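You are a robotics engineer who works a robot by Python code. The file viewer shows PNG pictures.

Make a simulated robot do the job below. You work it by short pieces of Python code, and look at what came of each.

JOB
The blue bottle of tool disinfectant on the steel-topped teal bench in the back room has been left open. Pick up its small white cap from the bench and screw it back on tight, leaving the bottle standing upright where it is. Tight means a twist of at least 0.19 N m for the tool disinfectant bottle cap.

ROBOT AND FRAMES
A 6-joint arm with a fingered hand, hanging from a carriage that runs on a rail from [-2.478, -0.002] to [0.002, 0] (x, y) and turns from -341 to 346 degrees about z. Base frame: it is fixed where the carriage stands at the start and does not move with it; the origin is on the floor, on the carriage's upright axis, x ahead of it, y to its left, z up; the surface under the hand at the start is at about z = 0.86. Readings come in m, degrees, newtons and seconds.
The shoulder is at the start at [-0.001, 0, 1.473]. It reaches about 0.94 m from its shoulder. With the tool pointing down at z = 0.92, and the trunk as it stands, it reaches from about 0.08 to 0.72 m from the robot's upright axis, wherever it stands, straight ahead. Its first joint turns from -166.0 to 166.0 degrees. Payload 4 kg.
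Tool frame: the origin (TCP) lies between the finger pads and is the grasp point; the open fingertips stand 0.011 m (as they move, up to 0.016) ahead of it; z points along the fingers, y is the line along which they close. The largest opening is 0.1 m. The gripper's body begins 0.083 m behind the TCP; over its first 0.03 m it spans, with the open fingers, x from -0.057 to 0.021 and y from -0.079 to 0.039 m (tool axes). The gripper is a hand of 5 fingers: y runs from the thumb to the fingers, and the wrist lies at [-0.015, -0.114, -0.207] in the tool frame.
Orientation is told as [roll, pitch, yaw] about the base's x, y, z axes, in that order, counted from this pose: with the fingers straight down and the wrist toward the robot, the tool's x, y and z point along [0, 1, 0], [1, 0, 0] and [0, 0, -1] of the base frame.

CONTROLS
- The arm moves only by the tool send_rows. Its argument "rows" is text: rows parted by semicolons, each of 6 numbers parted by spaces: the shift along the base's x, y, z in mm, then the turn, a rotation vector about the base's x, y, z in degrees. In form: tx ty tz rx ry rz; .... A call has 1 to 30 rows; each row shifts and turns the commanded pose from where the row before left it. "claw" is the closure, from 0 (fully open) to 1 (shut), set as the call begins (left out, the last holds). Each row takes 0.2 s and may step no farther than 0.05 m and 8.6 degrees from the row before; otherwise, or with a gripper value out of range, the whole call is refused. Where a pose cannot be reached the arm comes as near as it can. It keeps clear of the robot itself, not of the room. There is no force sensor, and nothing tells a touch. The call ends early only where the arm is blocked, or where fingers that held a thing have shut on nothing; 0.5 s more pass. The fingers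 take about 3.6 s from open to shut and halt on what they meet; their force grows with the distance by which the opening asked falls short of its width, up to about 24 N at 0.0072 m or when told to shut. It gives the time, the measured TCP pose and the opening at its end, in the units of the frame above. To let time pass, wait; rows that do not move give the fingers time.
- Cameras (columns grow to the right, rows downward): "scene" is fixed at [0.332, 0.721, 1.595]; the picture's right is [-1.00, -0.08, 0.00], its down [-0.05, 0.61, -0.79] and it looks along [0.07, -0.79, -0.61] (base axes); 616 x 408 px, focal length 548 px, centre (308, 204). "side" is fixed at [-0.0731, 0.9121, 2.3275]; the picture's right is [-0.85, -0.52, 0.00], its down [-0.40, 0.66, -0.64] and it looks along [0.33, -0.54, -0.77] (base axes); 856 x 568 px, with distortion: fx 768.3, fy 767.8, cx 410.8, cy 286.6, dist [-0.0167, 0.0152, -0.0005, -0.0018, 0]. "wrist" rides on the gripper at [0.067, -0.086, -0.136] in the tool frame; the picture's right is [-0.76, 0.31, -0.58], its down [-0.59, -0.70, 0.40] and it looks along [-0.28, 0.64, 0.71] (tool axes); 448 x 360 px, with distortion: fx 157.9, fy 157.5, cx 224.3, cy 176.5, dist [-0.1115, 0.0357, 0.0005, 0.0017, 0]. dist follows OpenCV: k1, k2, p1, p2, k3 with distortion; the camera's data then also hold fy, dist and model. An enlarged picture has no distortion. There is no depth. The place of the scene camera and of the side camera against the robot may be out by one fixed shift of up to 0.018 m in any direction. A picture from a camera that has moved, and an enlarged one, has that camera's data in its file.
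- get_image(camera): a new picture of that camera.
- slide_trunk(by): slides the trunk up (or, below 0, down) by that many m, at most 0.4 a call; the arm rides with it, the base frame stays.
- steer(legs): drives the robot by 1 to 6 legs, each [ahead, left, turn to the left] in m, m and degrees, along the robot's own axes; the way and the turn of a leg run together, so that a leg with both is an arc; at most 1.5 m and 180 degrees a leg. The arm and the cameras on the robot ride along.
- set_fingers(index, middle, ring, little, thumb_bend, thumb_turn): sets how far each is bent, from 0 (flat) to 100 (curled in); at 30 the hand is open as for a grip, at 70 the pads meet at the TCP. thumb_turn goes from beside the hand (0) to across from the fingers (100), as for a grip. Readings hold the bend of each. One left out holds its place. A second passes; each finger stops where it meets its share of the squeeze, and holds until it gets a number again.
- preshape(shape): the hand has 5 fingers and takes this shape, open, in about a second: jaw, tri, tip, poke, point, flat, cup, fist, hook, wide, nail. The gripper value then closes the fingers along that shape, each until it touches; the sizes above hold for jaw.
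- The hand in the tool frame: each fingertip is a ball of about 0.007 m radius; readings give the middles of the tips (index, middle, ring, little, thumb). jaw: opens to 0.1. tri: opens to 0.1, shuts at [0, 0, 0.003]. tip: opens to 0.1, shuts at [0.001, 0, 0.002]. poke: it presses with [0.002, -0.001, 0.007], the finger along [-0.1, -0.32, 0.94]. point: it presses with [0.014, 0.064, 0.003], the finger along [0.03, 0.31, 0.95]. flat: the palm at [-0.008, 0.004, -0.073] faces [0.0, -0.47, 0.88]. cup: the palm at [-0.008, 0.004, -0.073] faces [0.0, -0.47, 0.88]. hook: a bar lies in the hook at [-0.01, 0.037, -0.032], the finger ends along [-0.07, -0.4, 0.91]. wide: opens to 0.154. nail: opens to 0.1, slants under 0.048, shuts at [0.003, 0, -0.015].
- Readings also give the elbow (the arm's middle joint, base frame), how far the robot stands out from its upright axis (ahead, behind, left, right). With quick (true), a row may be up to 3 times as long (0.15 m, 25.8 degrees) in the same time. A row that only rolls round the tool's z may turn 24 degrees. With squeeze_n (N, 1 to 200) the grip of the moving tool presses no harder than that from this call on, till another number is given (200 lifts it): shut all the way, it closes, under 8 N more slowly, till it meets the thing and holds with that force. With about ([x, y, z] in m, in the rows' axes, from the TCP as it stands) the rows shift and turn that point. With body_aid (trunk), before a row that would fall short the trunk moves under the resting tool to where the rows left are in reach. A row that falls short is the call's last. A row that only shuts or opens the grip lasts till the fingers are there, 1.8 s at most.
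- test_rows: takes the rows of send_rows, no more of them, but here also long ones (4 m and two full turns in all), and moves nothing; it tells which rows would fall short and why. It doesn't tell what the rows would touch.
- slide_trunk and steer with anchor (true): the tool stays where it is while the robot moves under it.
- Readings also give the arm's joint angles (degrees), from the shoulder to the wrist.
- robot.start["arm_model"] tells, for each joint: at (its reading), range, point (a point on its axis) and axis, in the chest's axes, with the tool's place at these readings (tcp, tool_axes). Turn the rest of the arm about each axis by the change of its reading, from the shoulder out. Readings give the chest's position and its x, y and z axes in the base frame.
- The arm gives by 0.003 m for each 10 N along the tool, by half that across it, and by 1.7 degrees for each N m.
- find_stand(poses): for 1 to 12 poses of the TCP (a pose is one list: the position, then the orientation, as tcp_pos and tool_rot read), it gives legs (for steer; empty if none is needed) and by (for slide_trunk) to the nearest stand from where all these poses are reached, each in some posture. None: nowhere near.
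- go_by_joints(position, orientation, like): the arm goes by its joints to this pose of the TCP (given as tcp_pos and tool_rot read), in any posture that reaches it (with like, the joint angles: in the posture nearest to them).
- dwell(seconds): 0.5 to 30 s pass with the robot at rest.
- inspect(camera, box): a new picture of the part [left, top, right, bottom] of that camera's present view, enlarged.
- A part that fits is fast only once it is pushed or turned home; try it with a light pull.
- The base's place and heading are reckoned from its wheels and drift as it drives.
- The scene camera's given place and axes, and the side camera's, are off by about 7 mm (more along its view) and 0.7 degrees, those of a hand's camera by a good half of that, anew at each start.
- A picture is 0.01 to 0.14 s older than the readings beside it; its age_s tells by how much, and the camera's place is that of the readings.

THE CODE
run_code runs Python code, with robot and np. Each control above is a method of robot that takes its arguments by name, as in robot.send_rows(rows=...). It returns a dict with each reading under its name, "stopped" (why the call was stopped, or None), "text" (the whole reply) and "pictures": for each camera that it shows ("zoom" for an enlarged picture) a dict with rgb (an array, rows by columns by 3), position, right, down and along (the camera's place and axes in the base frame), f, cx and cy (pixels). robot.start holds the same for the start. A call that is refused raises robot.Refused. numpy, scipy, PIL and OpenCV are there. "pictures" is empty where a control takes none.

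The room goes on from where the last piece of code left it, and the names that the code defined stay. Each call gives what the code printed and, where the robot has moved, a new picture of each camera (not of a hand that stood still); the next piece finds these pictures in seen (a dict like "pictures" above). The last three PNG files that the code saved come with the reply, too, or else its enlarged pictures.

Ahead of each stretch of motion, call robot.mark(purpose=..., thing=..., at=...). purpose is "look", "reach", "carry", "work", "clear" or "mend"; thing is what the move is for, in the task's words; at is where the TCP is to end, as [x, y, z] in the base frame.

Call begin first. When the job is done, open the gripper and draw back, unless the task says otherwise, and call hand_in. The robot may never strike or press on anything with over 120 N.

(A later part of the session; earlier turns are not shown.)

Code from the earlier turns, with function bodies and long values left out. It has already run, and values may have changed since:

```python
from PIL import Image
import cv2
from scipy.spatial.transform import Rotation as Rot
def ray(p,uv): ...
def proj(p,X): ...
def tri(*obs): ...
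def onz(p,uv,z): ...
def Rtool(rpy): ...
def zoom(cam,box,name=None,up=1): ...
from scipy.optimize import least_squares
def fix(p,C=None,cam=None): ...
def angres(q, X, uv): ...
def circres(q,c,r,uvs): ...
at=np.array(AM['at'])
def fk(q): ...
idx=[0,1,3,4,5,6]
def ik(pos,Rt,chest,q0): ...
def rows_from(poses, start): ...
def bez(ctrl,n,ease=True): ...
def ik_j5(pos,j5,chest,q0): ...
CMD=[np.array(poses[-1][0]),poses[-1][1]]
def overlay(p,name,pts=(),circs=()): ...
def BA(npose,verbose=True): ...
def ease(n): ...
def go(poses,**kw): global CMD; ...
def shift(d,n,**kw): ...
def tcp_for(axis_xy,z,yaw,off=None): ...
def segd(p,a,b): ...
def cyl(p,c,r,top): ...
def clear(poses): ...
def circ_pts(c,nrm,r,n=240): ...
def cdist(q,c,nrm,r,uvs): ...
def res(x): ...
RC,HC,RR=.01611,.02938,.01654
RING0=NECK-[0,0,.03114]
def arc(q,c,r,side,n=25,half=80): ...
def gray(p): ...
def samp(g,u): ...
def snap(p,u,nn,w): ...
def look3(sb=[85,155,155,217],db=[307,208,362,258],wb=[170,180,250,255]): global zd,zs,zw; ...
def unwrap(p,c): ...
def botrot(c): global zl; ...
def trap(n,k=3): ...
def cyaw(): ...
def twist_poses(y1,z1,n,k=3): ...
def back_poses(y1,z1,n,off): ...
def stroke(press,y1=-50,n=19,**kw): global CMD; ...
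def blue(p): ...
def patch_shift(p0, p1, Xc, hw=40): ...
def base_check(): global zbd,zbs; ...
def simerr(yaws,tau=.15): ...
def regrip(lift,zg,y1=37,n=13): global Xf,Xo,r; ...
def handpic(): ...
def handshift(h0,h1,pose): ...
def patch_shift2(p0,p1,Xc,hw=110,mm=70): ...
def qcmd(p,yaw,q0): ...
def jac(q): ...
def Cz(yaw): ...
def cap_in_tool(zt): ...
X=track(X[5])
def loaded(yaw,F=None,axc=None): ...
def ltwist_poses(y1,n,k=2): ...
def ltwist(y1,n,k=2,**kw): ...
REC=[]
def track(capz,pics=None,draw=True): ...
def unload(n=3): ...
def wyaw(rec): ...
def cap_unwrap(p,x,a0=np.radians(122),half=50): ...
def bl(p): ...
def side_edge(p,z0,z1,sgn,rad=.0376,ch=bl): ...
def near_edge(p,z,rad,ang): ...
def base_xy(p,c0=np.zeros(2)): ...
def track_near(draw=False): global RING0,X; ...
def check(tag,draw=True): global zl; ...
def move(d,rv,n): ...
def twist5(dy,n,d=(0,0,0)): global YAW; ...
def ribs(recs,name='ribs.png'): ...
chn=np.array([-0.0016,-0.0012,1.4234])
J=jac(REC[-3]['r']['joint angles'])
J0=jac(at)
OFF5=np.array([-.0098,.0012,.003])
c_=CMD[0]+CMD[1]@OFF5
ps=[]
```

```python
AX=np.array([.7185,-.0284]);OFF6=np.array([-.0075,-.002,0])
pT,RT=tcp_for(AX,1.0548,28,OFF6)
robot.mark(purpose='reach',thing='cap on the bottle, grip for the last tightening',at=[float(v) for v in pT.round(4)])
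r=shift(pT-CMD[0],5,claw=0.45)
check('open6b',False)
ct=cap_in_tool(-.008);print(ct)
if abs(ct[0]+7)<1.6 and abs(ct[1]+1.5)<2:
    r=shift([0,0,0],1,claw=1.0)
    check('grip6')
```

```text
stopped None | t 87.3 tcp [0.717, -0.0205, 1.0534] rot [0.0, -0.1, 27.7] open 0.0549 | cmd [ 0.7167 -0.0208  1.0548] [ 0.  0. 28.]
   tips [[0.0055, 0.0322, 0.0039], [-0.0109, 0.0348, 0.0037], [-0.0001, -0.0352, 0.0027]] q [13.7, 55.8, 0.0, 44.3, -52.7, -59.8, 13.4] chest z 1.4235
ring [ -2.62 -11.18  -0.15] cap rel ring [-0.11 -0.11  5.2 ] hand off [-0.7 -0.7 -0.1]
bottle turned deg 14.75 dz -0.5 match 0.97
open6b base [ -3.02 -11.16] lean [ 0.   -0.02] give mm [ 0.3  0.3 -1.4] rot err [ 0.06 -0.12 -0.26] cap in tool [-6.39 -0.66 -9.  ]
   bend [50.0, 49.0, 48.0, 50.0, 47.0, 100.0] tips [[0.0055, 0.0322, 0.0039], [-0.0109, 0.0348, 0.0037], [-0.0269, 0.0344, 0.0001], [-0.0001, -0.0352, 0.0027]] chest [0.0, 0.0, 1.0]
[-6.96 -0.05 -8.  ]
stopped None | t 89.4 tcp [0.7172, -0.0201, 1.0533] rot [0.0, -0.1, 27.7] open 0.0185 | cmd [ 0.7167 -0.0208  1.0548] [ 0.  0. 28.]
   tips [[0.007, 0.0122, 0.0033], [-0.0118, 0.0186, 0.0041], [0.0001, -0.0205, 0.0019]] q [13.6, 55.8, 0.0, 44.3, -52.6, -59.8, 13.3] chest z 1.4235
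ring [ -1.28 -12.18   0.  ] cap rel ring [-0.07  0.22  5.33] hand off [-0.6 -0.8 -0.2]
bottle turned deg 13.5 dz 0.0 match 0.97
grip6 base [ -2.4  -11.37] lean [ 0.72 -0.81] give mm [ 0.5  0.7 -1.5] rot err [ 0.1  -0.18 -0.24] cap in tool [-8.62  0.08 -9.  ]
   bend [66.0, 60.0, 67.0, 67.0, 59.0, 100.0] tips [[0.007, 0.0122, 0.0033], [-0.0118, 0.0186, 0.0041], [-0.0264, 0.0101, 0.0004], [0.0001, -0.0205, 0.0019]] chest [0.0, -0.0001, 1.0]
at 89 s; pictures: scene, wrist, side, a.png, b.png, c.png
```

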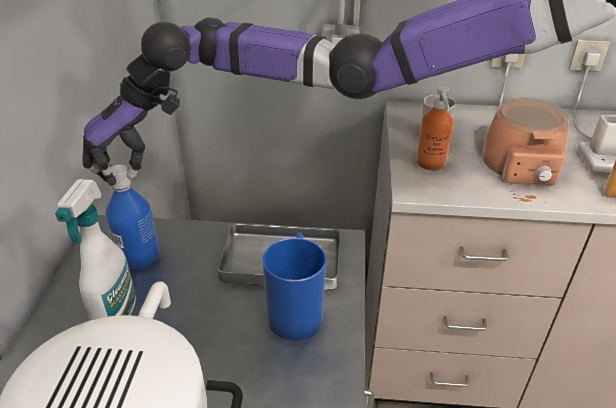

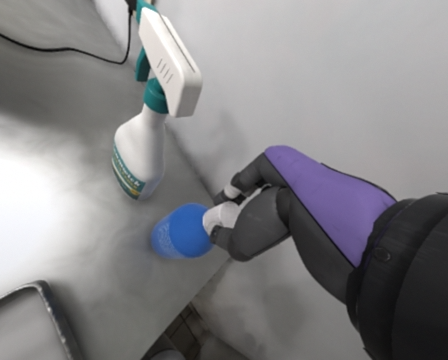

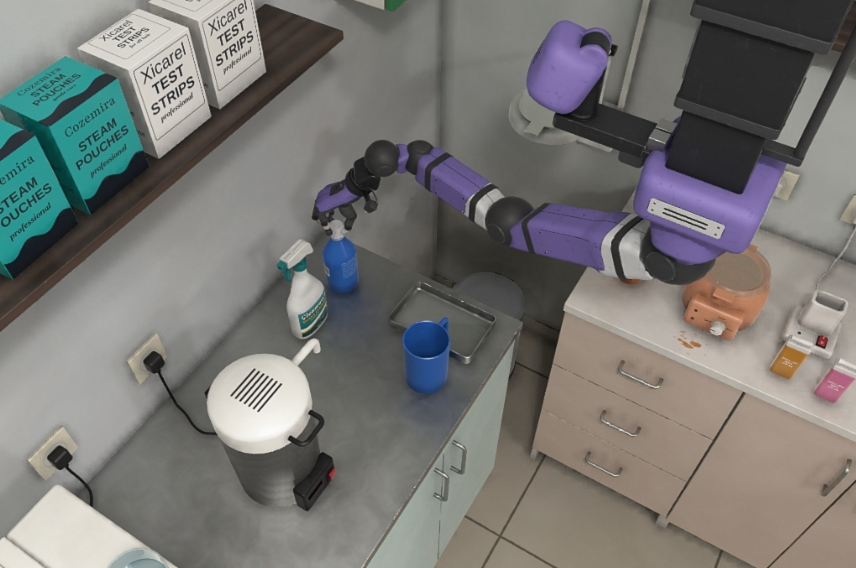

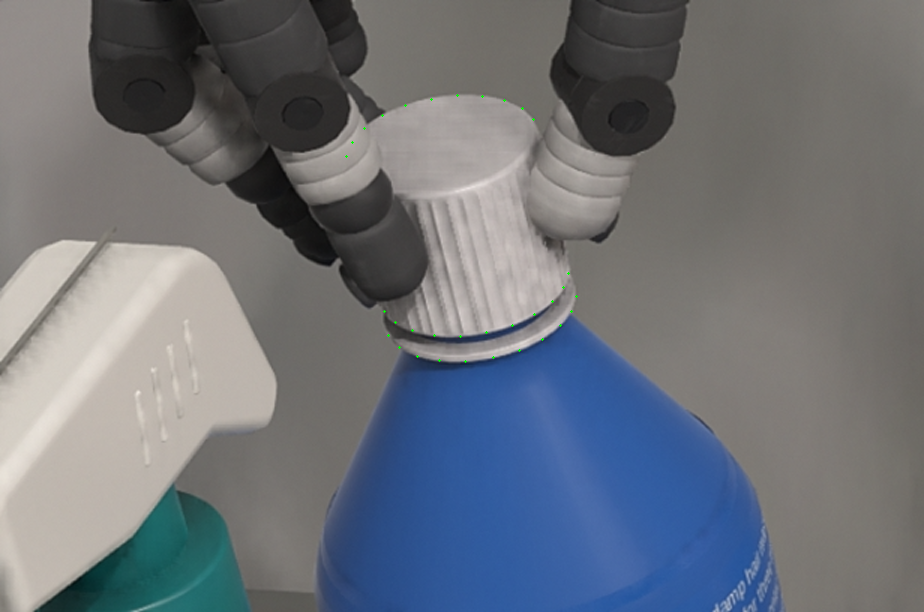

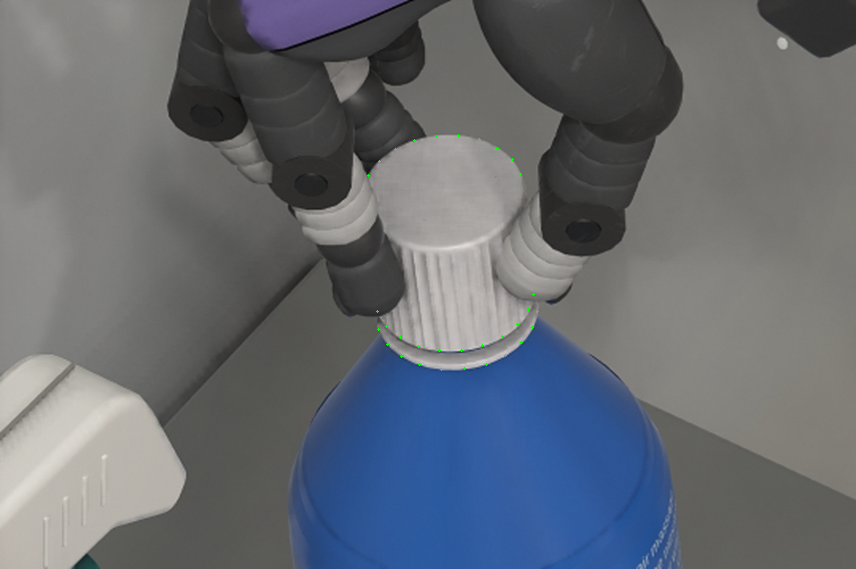

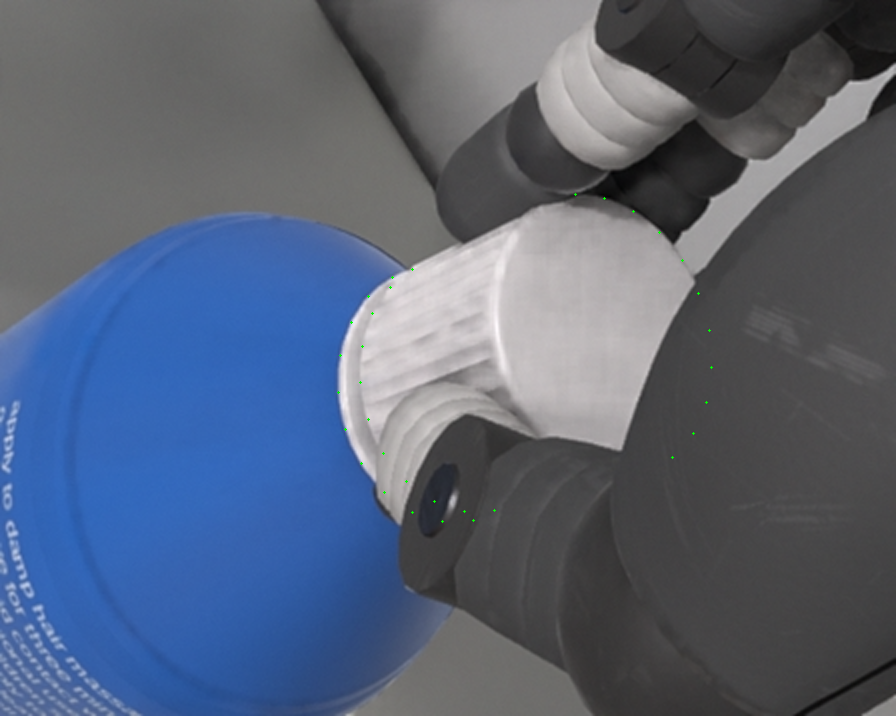

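```python
robot.mark(purpose='work',thing='screw the cap tight on the blue bottle',at=[0.719,-0.02,1.051])
r=move([-9.0,1.8,-17.5],[0.2,1.3,0],6)
check('press6')
```

```text
stopped None | t 90.8 tcp [0.7168, -0.0191, 1.0515] rot [0.3, 0.1, 27.8] open 0.0172 | cmd [ 0.7077 -0.019   1.0373] [ 0.79  1.05 28.01]
   tips [[0.0062, 0.0104, 0.0029], [-0.0111, 0.0193, 0.0041], [0.0001, -0.0205, 0.0019]] q [13.6, 55.1, 0.0, 44.9, -53.2, -60.0, 14.0] chest z 1.4238
ring [ -2.48 -11.21  -0.34] cap rel ring [0.14 0.33 5.38] hand off [ 0.5 -1.3 -0.6]
bottle turned deg 12.25 dz -0.5 match 0.98
press6 base [ -2.69 -11.14] lean [-0.19 -0.07] give mm [ 9.1 -0.1 14.2] rot err [-0.05 -1.16 -0.16] cap in tool [-10.33   0.94  -9.  ]
   bend [67.0, 61.0, 69.0, 68.0, 58.0, 100.0] tips [[0.0062, 0.0104, 0.0029], [-0.0111, 0.0193, 0.0041], [-0.0273, 0.0091, -0.0009], [0.0001, -0.0205, 0.0019]] chest [-0.0021, 0.0, 1.0]
at 91 s; pictures: scene, wrist, side, a.png, b.png, c.png
```

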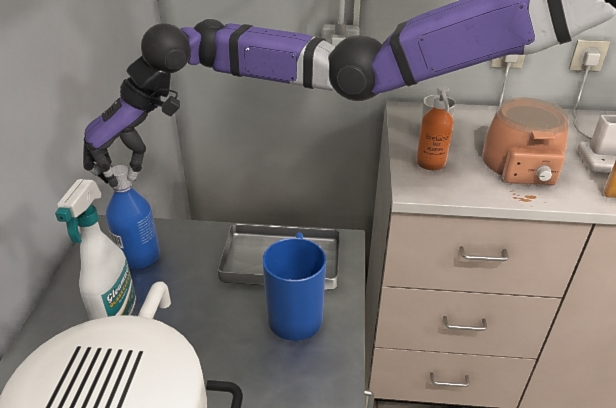

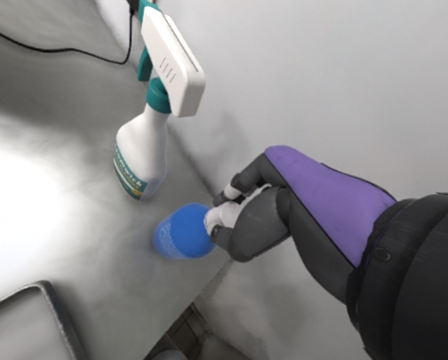

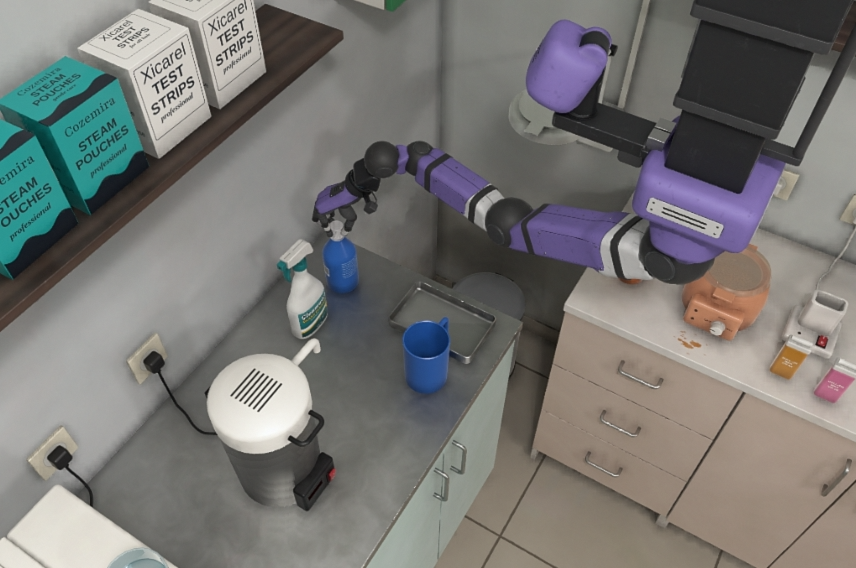

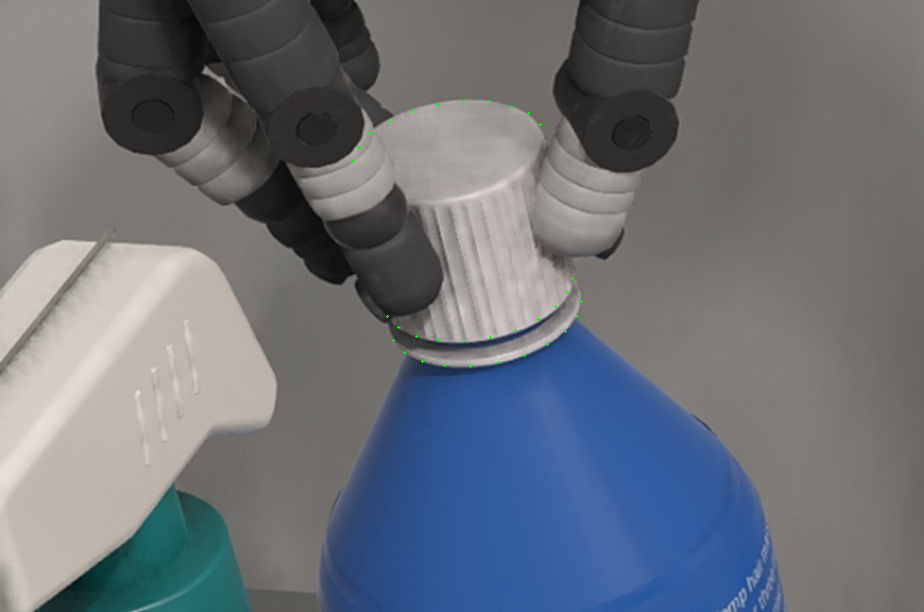

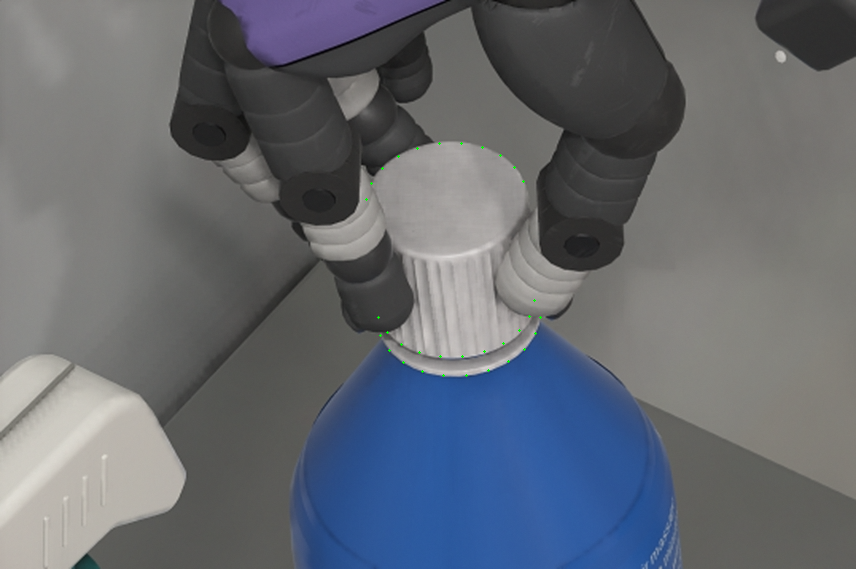

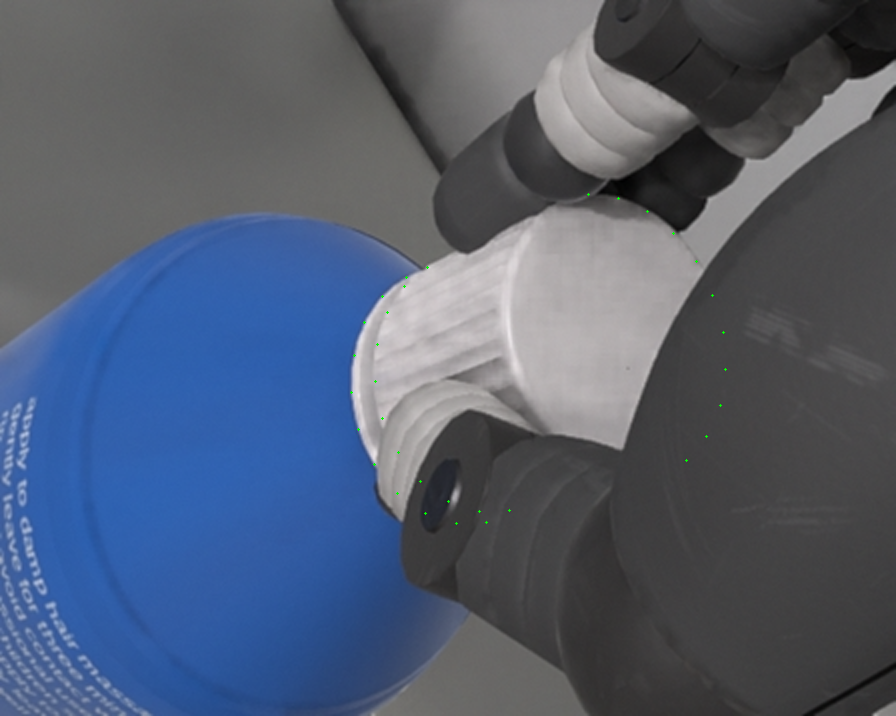

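```python
r=move([-3.6,.5,-9],[0,.6,0],4)
check('press6b')
```

```text
stopped None | t 91.8 tcp [0.7154, -0.0165, 1.0474] rot [0.2, 0.3, 27.9] open 0.0163 | cmd [ 0.7041 -0.0185  1.0283] [ 1.07  1.58 28.01]
   tips [[0.0071, 0.0093, 0.0029], [-0.0111, 0.0193, 0.0041], [0.0005, -0.0192, 0.0013]] q [13.4, 54.8, 0.0, 44.9, -52.6, -60.1, 13.5] chest z 1.4237
ring [ -2.29 -11.22  -0.29] cap rel ring [-0.09 -0.09  5.23] hand off [ 0.4 -0.   0.1]
bottle turned deg 12.25 dz -0.5 match 0.98
press6b base [ -2.72 -11.15] lean [ 0.02 -0.07] give mm [11.3  2.  19.1] rot err [-0.15 -1.57 -0.13] cap in tool [-13.86   3.12  -9.  ]
   bend [68.0, 61.0, 69.0, 68.0, 58.0, 100.0] tips [[0.0071, 0.0093, 0.0029], [-0.0111, 0.0193, 0.0041], [-0.0273, 0.0091, -0.0009], [0.0005, -0.0192, 0.0013]] chest [-0.0026, 0.0001, 1.0]
at 92 s; pictures: scene, wrist, side, a.png, b.png, c.png
```

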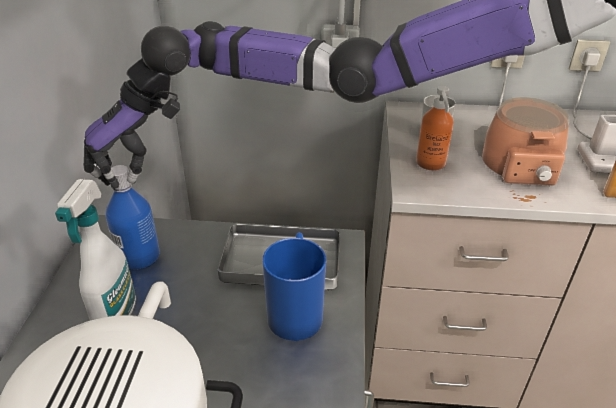

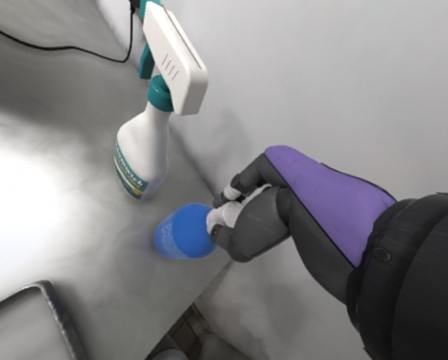

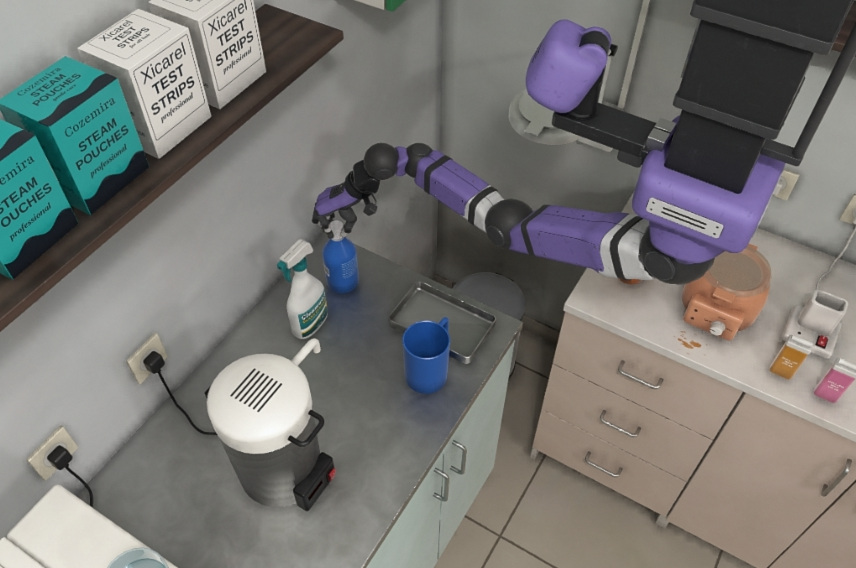

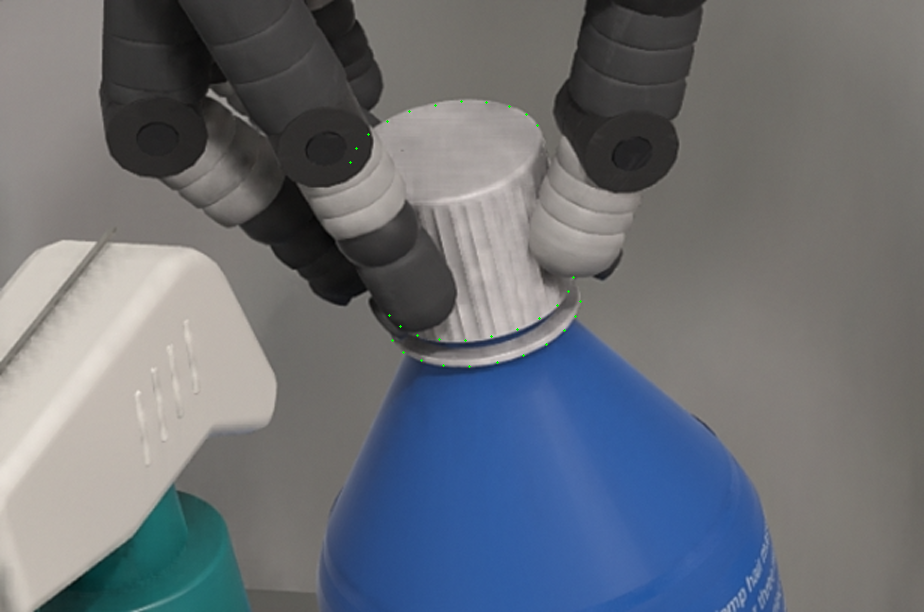

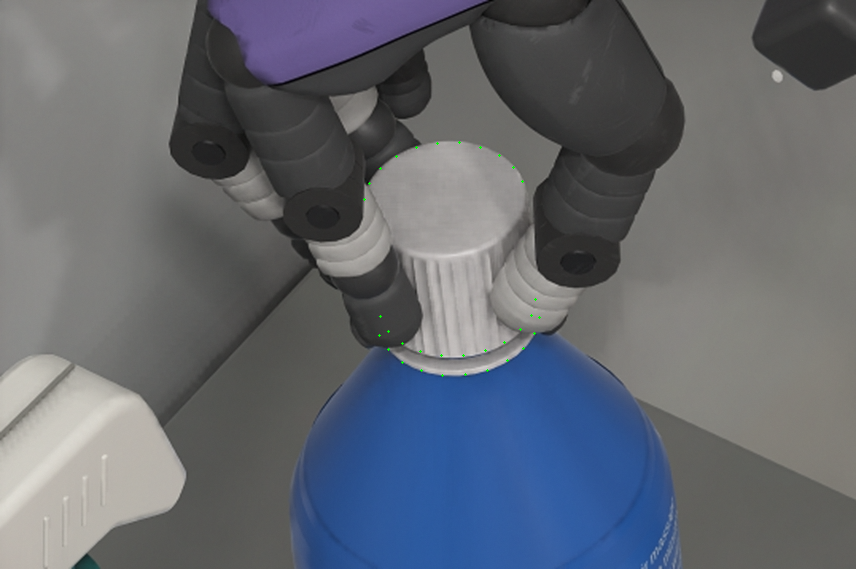

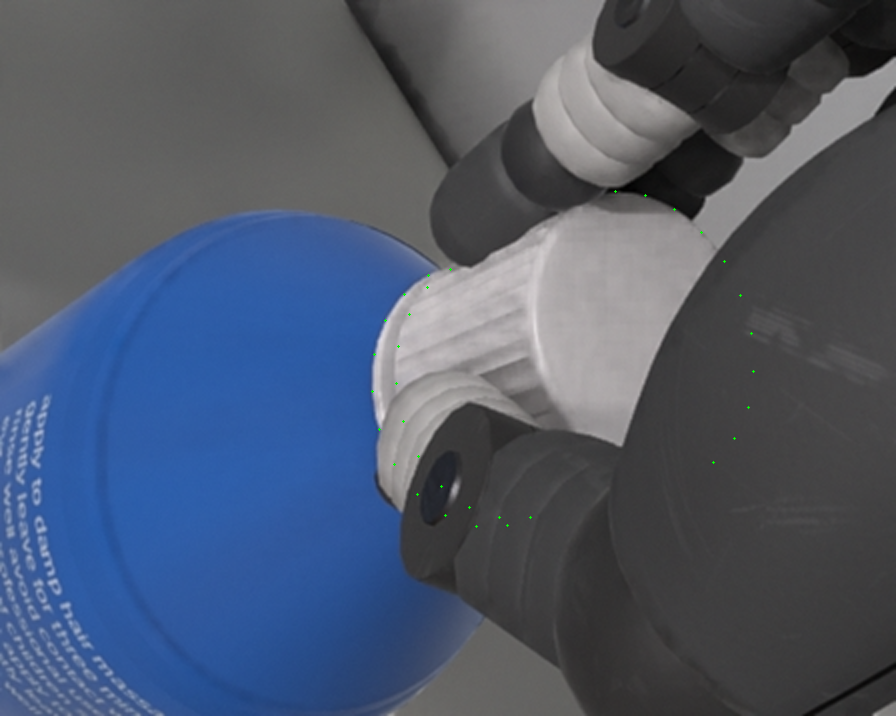

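```python
OFF5=np.array([-.0098,-.0015,.003]);YAW=28.;RP=CMD[1]@Rtool([0,0,28]).T
def twist5(dy,n,d=(0,0,0)):
    global YAW
    c_=CMD[0]+CMD[1]@OFF5;ps=[];F=.020/Cz(28)[2]
    for e in trap(n,1):
        y=YAW+dy*e;R=RP@Rtool([0,0,y]);ps.append((c_-R@OFF5-(Cz(y)-Cz(YAW))*F+np.array(d)/1000*e,R))
    YAW+=dy
    return go(ps)
def ribs(recs,name='ribs.png'):
    ims=[]
    for e in recs:
        x=e['X'].copy();x[3:5]=x[:2];x[5]=RING0[2]+.0053
        row=[cap_unwrap(e[k],x,np.radians(120+e['b']-12),45) for k in ('zs','zd')]
        ims.append(np.hstack(row))
    Image.fromarray(cv2.resize(np.clip((np.vstack(ims)-100)*2.2,0,255).astype(np.uint8),None,fx=1.5,fy=1.5)).save(name)
def lag(e):
    return [round(float(v),2) for v in (Rot.from_matrix(fk(e['r']['joint angles'])[1]@e['cmd'][1].T).as_rotvec(degrees=True)[2],Rot.from_matrix(Rtool(e['r']['tool_rot'])@e['cmd'][1].T).as_rotvec(degrees=True)[2],wyaw(e)[2])]
r=twist5(-9,6,(0,.5,0))
check('t19');ribs(REC[-5:]);print([(e['tag'],lag(e)) for e in REC[-5:]])
```

```text
stopped None | t 93.6 tcp [0.707, -0.0169, 1.0279] rot [0.7, 1.7, 18.8] open 0.008 | cmd [ 0.7056 -0.0178  1.0276] [ 0.81  1.73 19.01]
   tips [[0.0022, 0.0057, 0.0014], [-0.0112, 0.0021, -0.0012], [0.003, -0.003, -0.0021]] q [11.5, 49.4, 0.0, 52.8, -44.0, -64.5, 15.9] chest z 1.4238
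ring [-10.09  -2.19  -0.01] cap rel ring [-4.77  3.79 23.54] hand off [2.8 5.1 0.7]
bottle turned deg -4.0 dz 5.5 match 0.21
t19 base [-12.27   1.49] lean [ 1.79 -3.68] give mm [1.4 0.9 0.3] rot err [-0.02 -0.09 -0.25] cap in tool [-6.13  3.61 -9.  ]
   bend [71.0, 73.0, 71.0, 71.0, 68.0, 100.0] tips [[0.0022, 0.0057, 0.0014], [-0.0112, 0.0021, -0.0012], [-0.0262, 0.006, -0.0003], [0.003, -0.003, -0.0021]] chest [-0.0002, -0.0001, 1.0]
[('open6b', [-0.18, -0.3, -0.26]), ('grip6', [-0.1, -0.3, -0.24]), ('press6', [-0.1, -0.2, -0.16]), ('press6b', [-0.1, -0.1, -0.13]), ('t19', [-0.21, -0.21, -0.25])]
at 94 s; pictures: scene, wrist, side, b.png, c.png, ribs.png
```

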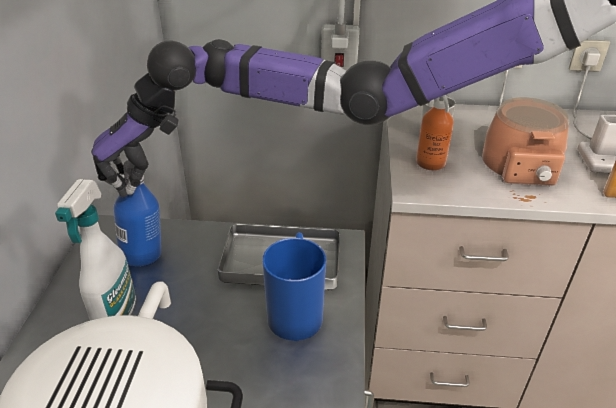

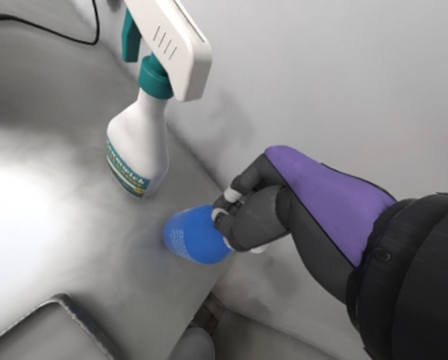

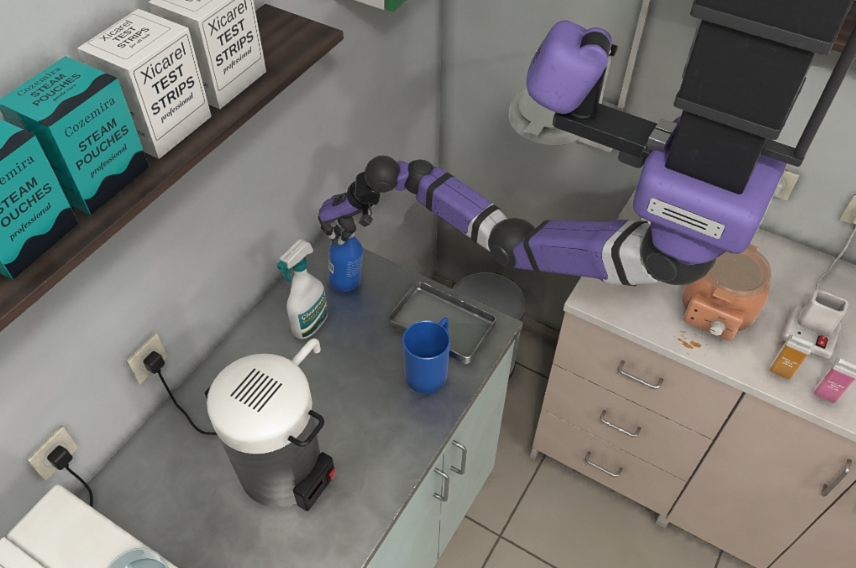

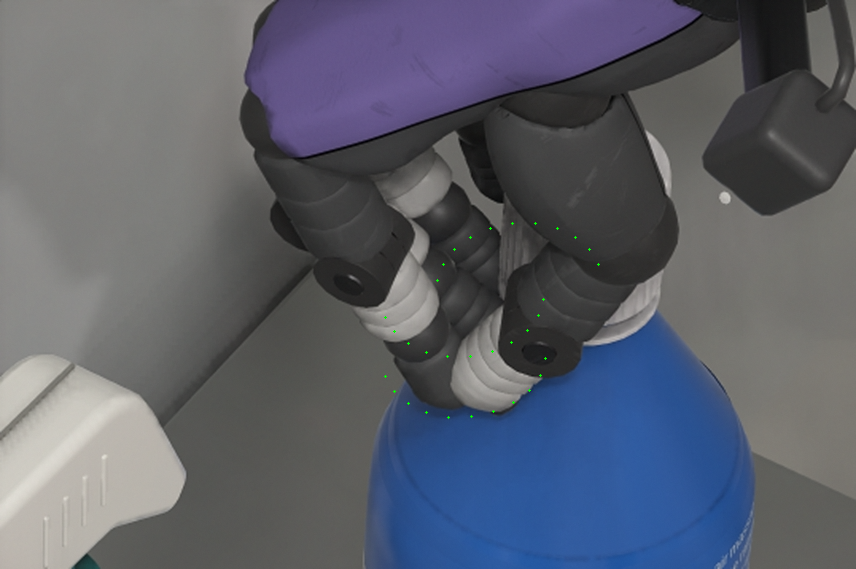

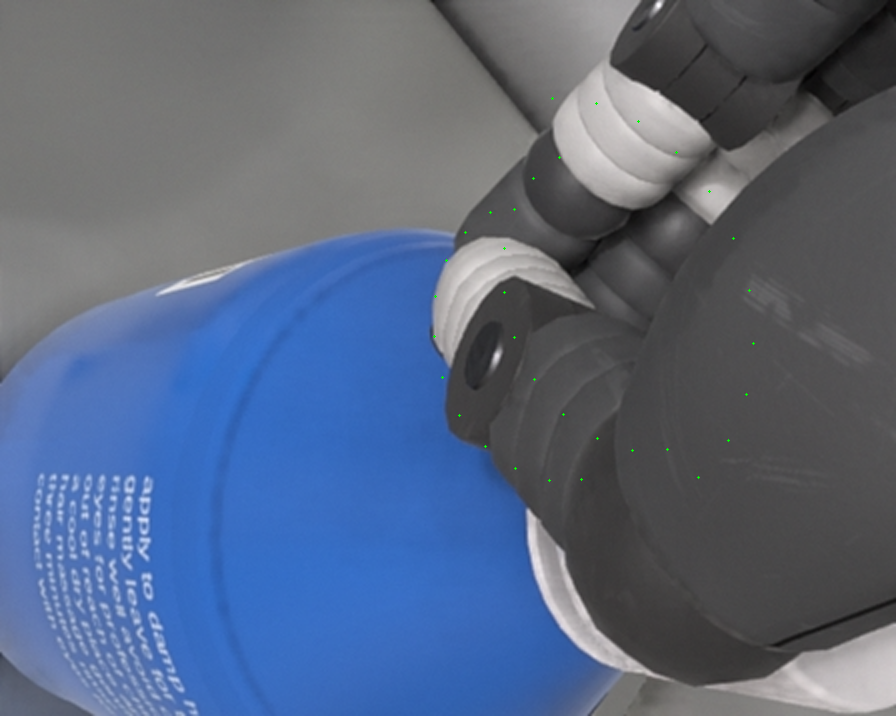

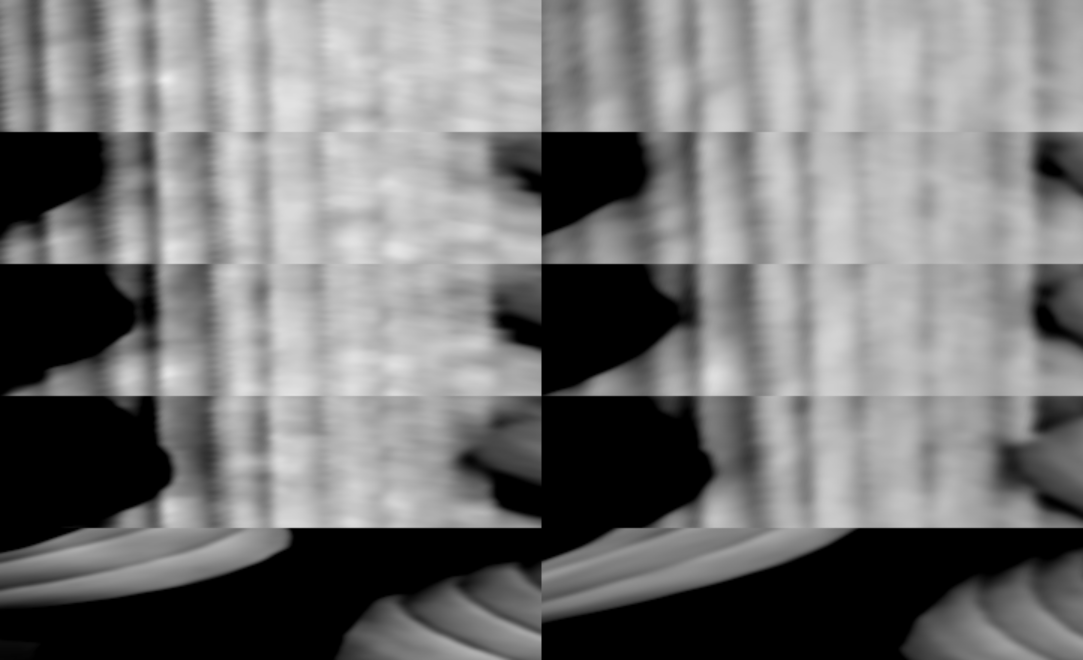

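```python
print(r['text'])
ms=zoom('scene',[75,150,205,275],up=2);md=zoom('side',[305,210,385,300],up=1.5);mw=zoom('wrist',[155,170,285,285],up=2.5)
for p,nm in ((ms,'a.png'),(md,'b.png'),(mw,'c.png')):
    overlay(p,nm,[],[([*RING0[:2],.8628],.0376)])
```

```text
t: 93.6
tcp_pos: [0.707, -0.0169, 1.0279]
tool_rot: [0.7, 1.7, 18.8]
opening: 0.008
shape: jaw
bend: [71.0, 73.0, 71.0, 71.0, 68.0, 100.0]
fingertips: [[0.0022, 0.0057, 0.0014], [-0.0112, 0.0021, -0.0012], [-0.0262, 0.006, -0.0003], [-0.0428, 0.0057, -0.0122], [0.003, -0.003, -0.0021]]
joint angles: [11.5, 49.4, 0.0, 52.8, -44.0, -64.5, 15.9]
elbow: [0.2974, -0.0617, 1.2089]
joints allow a turn about the tool's z of: [10.0, -20.0]
trunk travel left (down, up): [-0.376, 0.224]
robot x, y, heading: [-0.0011, 0.0035, 0.1]
stands out: [0.759, 0.094, 0.094, 0.164]
chest position: [-0.0006, -0.0006, 1.4238]
chest axes: [[1.0, -0.0001, 0.0002], [0.0001, 1.0, 0.0001], [-0.0002, -0.0001, 1.0]]
at 94 s; pictures: a.png, b.png, c.png
```

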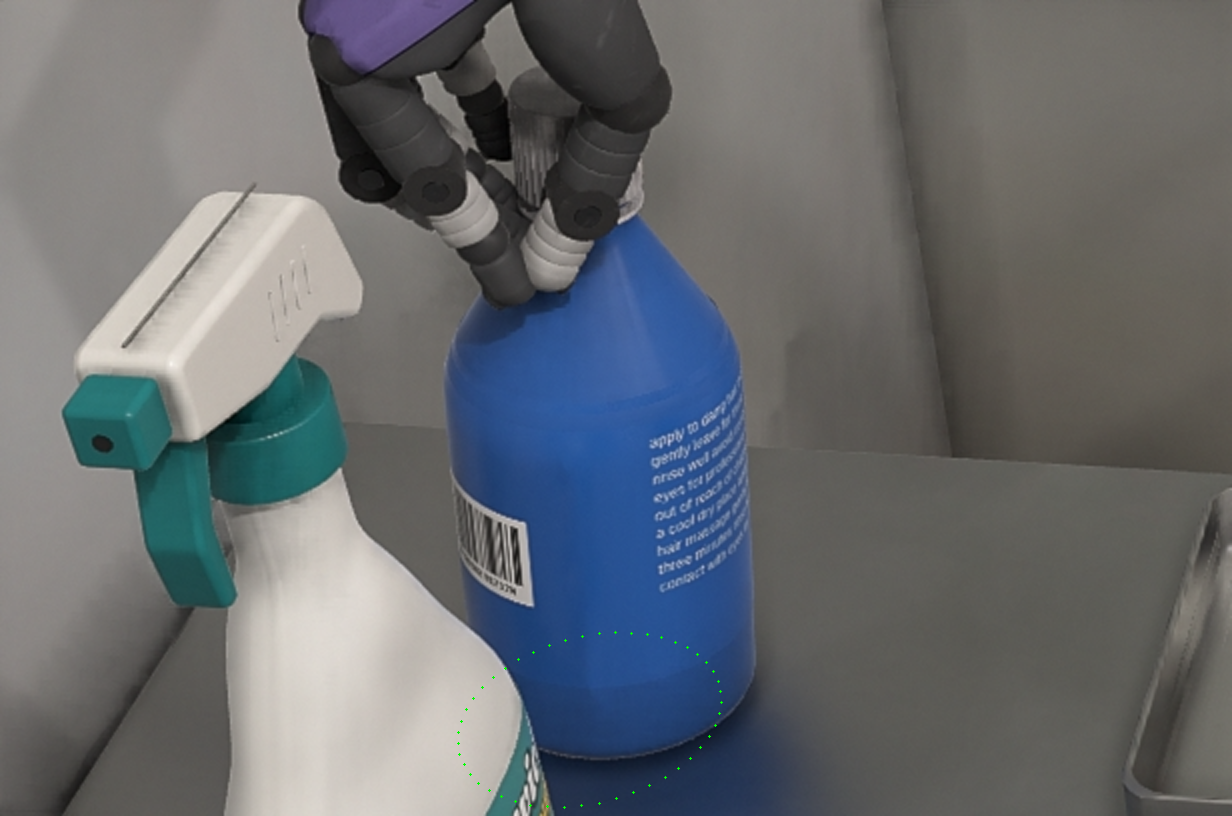

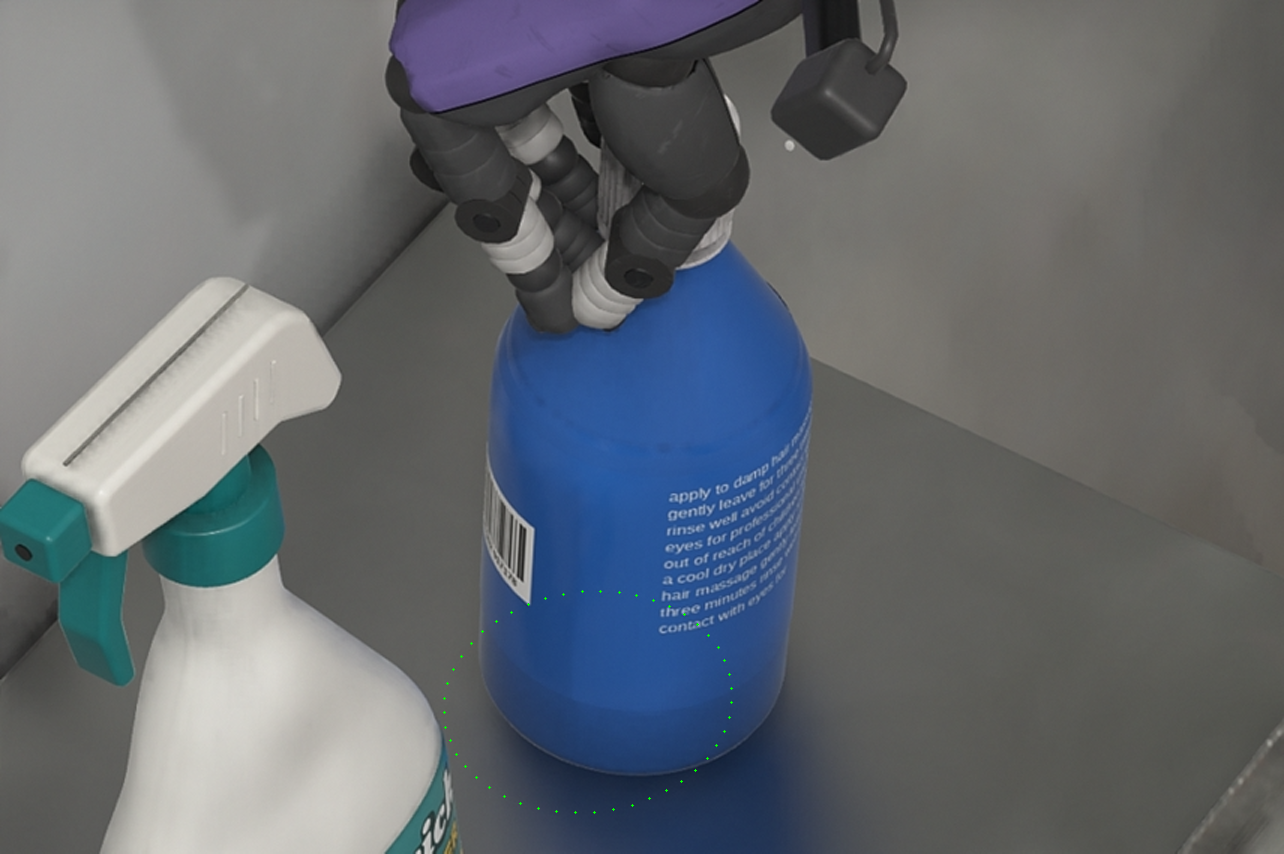

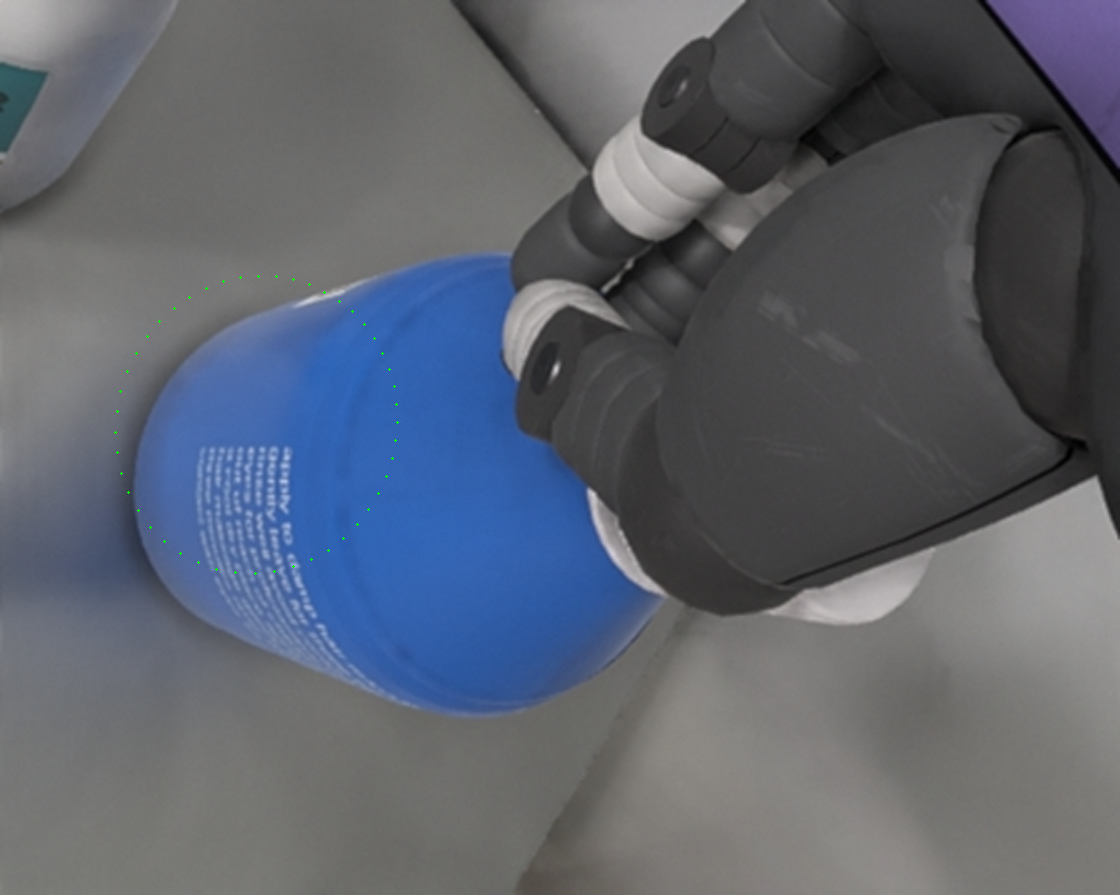

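```python
ED=[(ms,{'b':[(610,757),(690,738),(745,695),(550,750)],'t':[(510,95),(535,69)],'r':[(643,200),(625,223),(520,205)]}),
(md,{'b':[(640,774),(520,735),(760,725),(482,680)],'t':[(739,120),(728,97)],'r':[(690,266),(725,245)]}),
(mw,{'b':[(135,480),(160,385),(165,585)],'r':[(592,520),(620,570),(650,593)],'t':[(860,623),(910,595),(932,555)]})]
HR=RING0[2]-.8628;HT=HR+.0053+HC
def bp(x):
    n_=np.array([x[2],x[3],np.sqrt(1-x[2]**2-x[3]**2)]);return np.array([RING0[0]+x[0],RING0[1]+x[1],.8628+.0376*np.hypot(x[2],x[3])]),n_
def res(x):
    b_,n_=bp(x);out=[]
    for p,e in ED:
        q=fix(p);out+=[cdist(q,b_,n_,.0373,e['b']),cdist(q,b_+HR*n_,n_,RR,e['r']),cdist(q,b_+HT*n_,n_,RC,e['t'])]
    return np.concatenate(out)
sol=least_squares(res,[-.005,-.012,-.03,-.1],x_scale=.001,loss='soft_l1',f_scale=2);b_,n_=bp(sol.x)
print('base shift mm',(sol.x[:2]*1000).round(1),'tilt',np.degrees(sol.x[2:]).round(1),sol.fun.round(0))
Tn=np.array(r['tcp_pos']);Rn=Rtool(r['tool_rot'])
for nm,h in (('ring',HR),('cap top',HT)): print(nm,((b_+h*n_-RING0)*1000).round(1),'tool',(Rn.T@(b_+h*n_-Tn)*1000).round(1))
print('upright cap in tool',(Rn.T@(np.array([*b_[:2],1.045])-Tn)*1000).round(1))
```

```text
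base shift mm [ -5.9 -11.9] tilt [-5.  -5.1] [-2. -3.  0. -2. -2.  3. -1.  1. -4. -2.  1.  3.  7. -1.  0.  1.  1. -2.  5.  2. -1. -1.  1.  1. -1. -2.]
ring [-20.3 -26.7   3.4] tool [-23.9 -14.7  -3.4]
cap top [-23.4 -29.8  37.8] tool [-25.4 -19.6 -37.7]
upright cap in tool [-14.3   3.2 -17.4]
at 94 s; pictures: none, as the robot has not moved
```

```python
robot.mark(purpose='mend',thing='let the leaning blue bottle back upright',at=[float(v) for v in CMD[0].round(4)])
r=shift([0,0,0],1,claw=0.35)
X[:2]=RING0[:2]+[-.0055,-.0117];X[5]=RING0[2]+.0053
check('settle');ribs([REC[-6],REC[-1]])
```

```text
stopped None | t 94.9 tcp [0.7066, -0.0169, 1.0276] rot [0.7, 1.9, 18.8] open 0.0641 | cmd [ 0.7056 -0.0178  1.0276] [ 0.81  1.73 19.01]
   tips [[0.006, 0.0395, 0.0042], [-0.0115, 0.0399, 0.0033], [0.0001, -0.0398, 0.0033]] q [11.4, 49.4, 0.0, 52.7, -44.0, -64.5, 15.9] chest z 1.4241
ring [ -3.85 -13.83  -0.29] cap rel ring [-0.24  0.2   5.  ] hand off [ 0.3 -0.2 -0.1]
bottle turned deg 9.5 dz -0.5 match 0.97
settle base [ -4.3  -13.67] lean [ 0.05 -0.17] give mm [ 1.   0.9 -0. ] rot err [-0.01 -0.06 -0.28] cap in tool [-37.02  28.27  -9.  ]
   bend [44.0, 43.0, 44.0, 45.0, 45.0, 100.0] tips [[0.006, 0.0395, 0.0042], [-0.0115, 0.0399, 0.0033], [-0.0268, 0.0404, 0.001], [0.0001, -0.0398, 0.0033]] chest [0.0, 0.0, 1.0]
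at 95 s; pictures: scene, wrist, side, b.png, c.png, ribs.png
```

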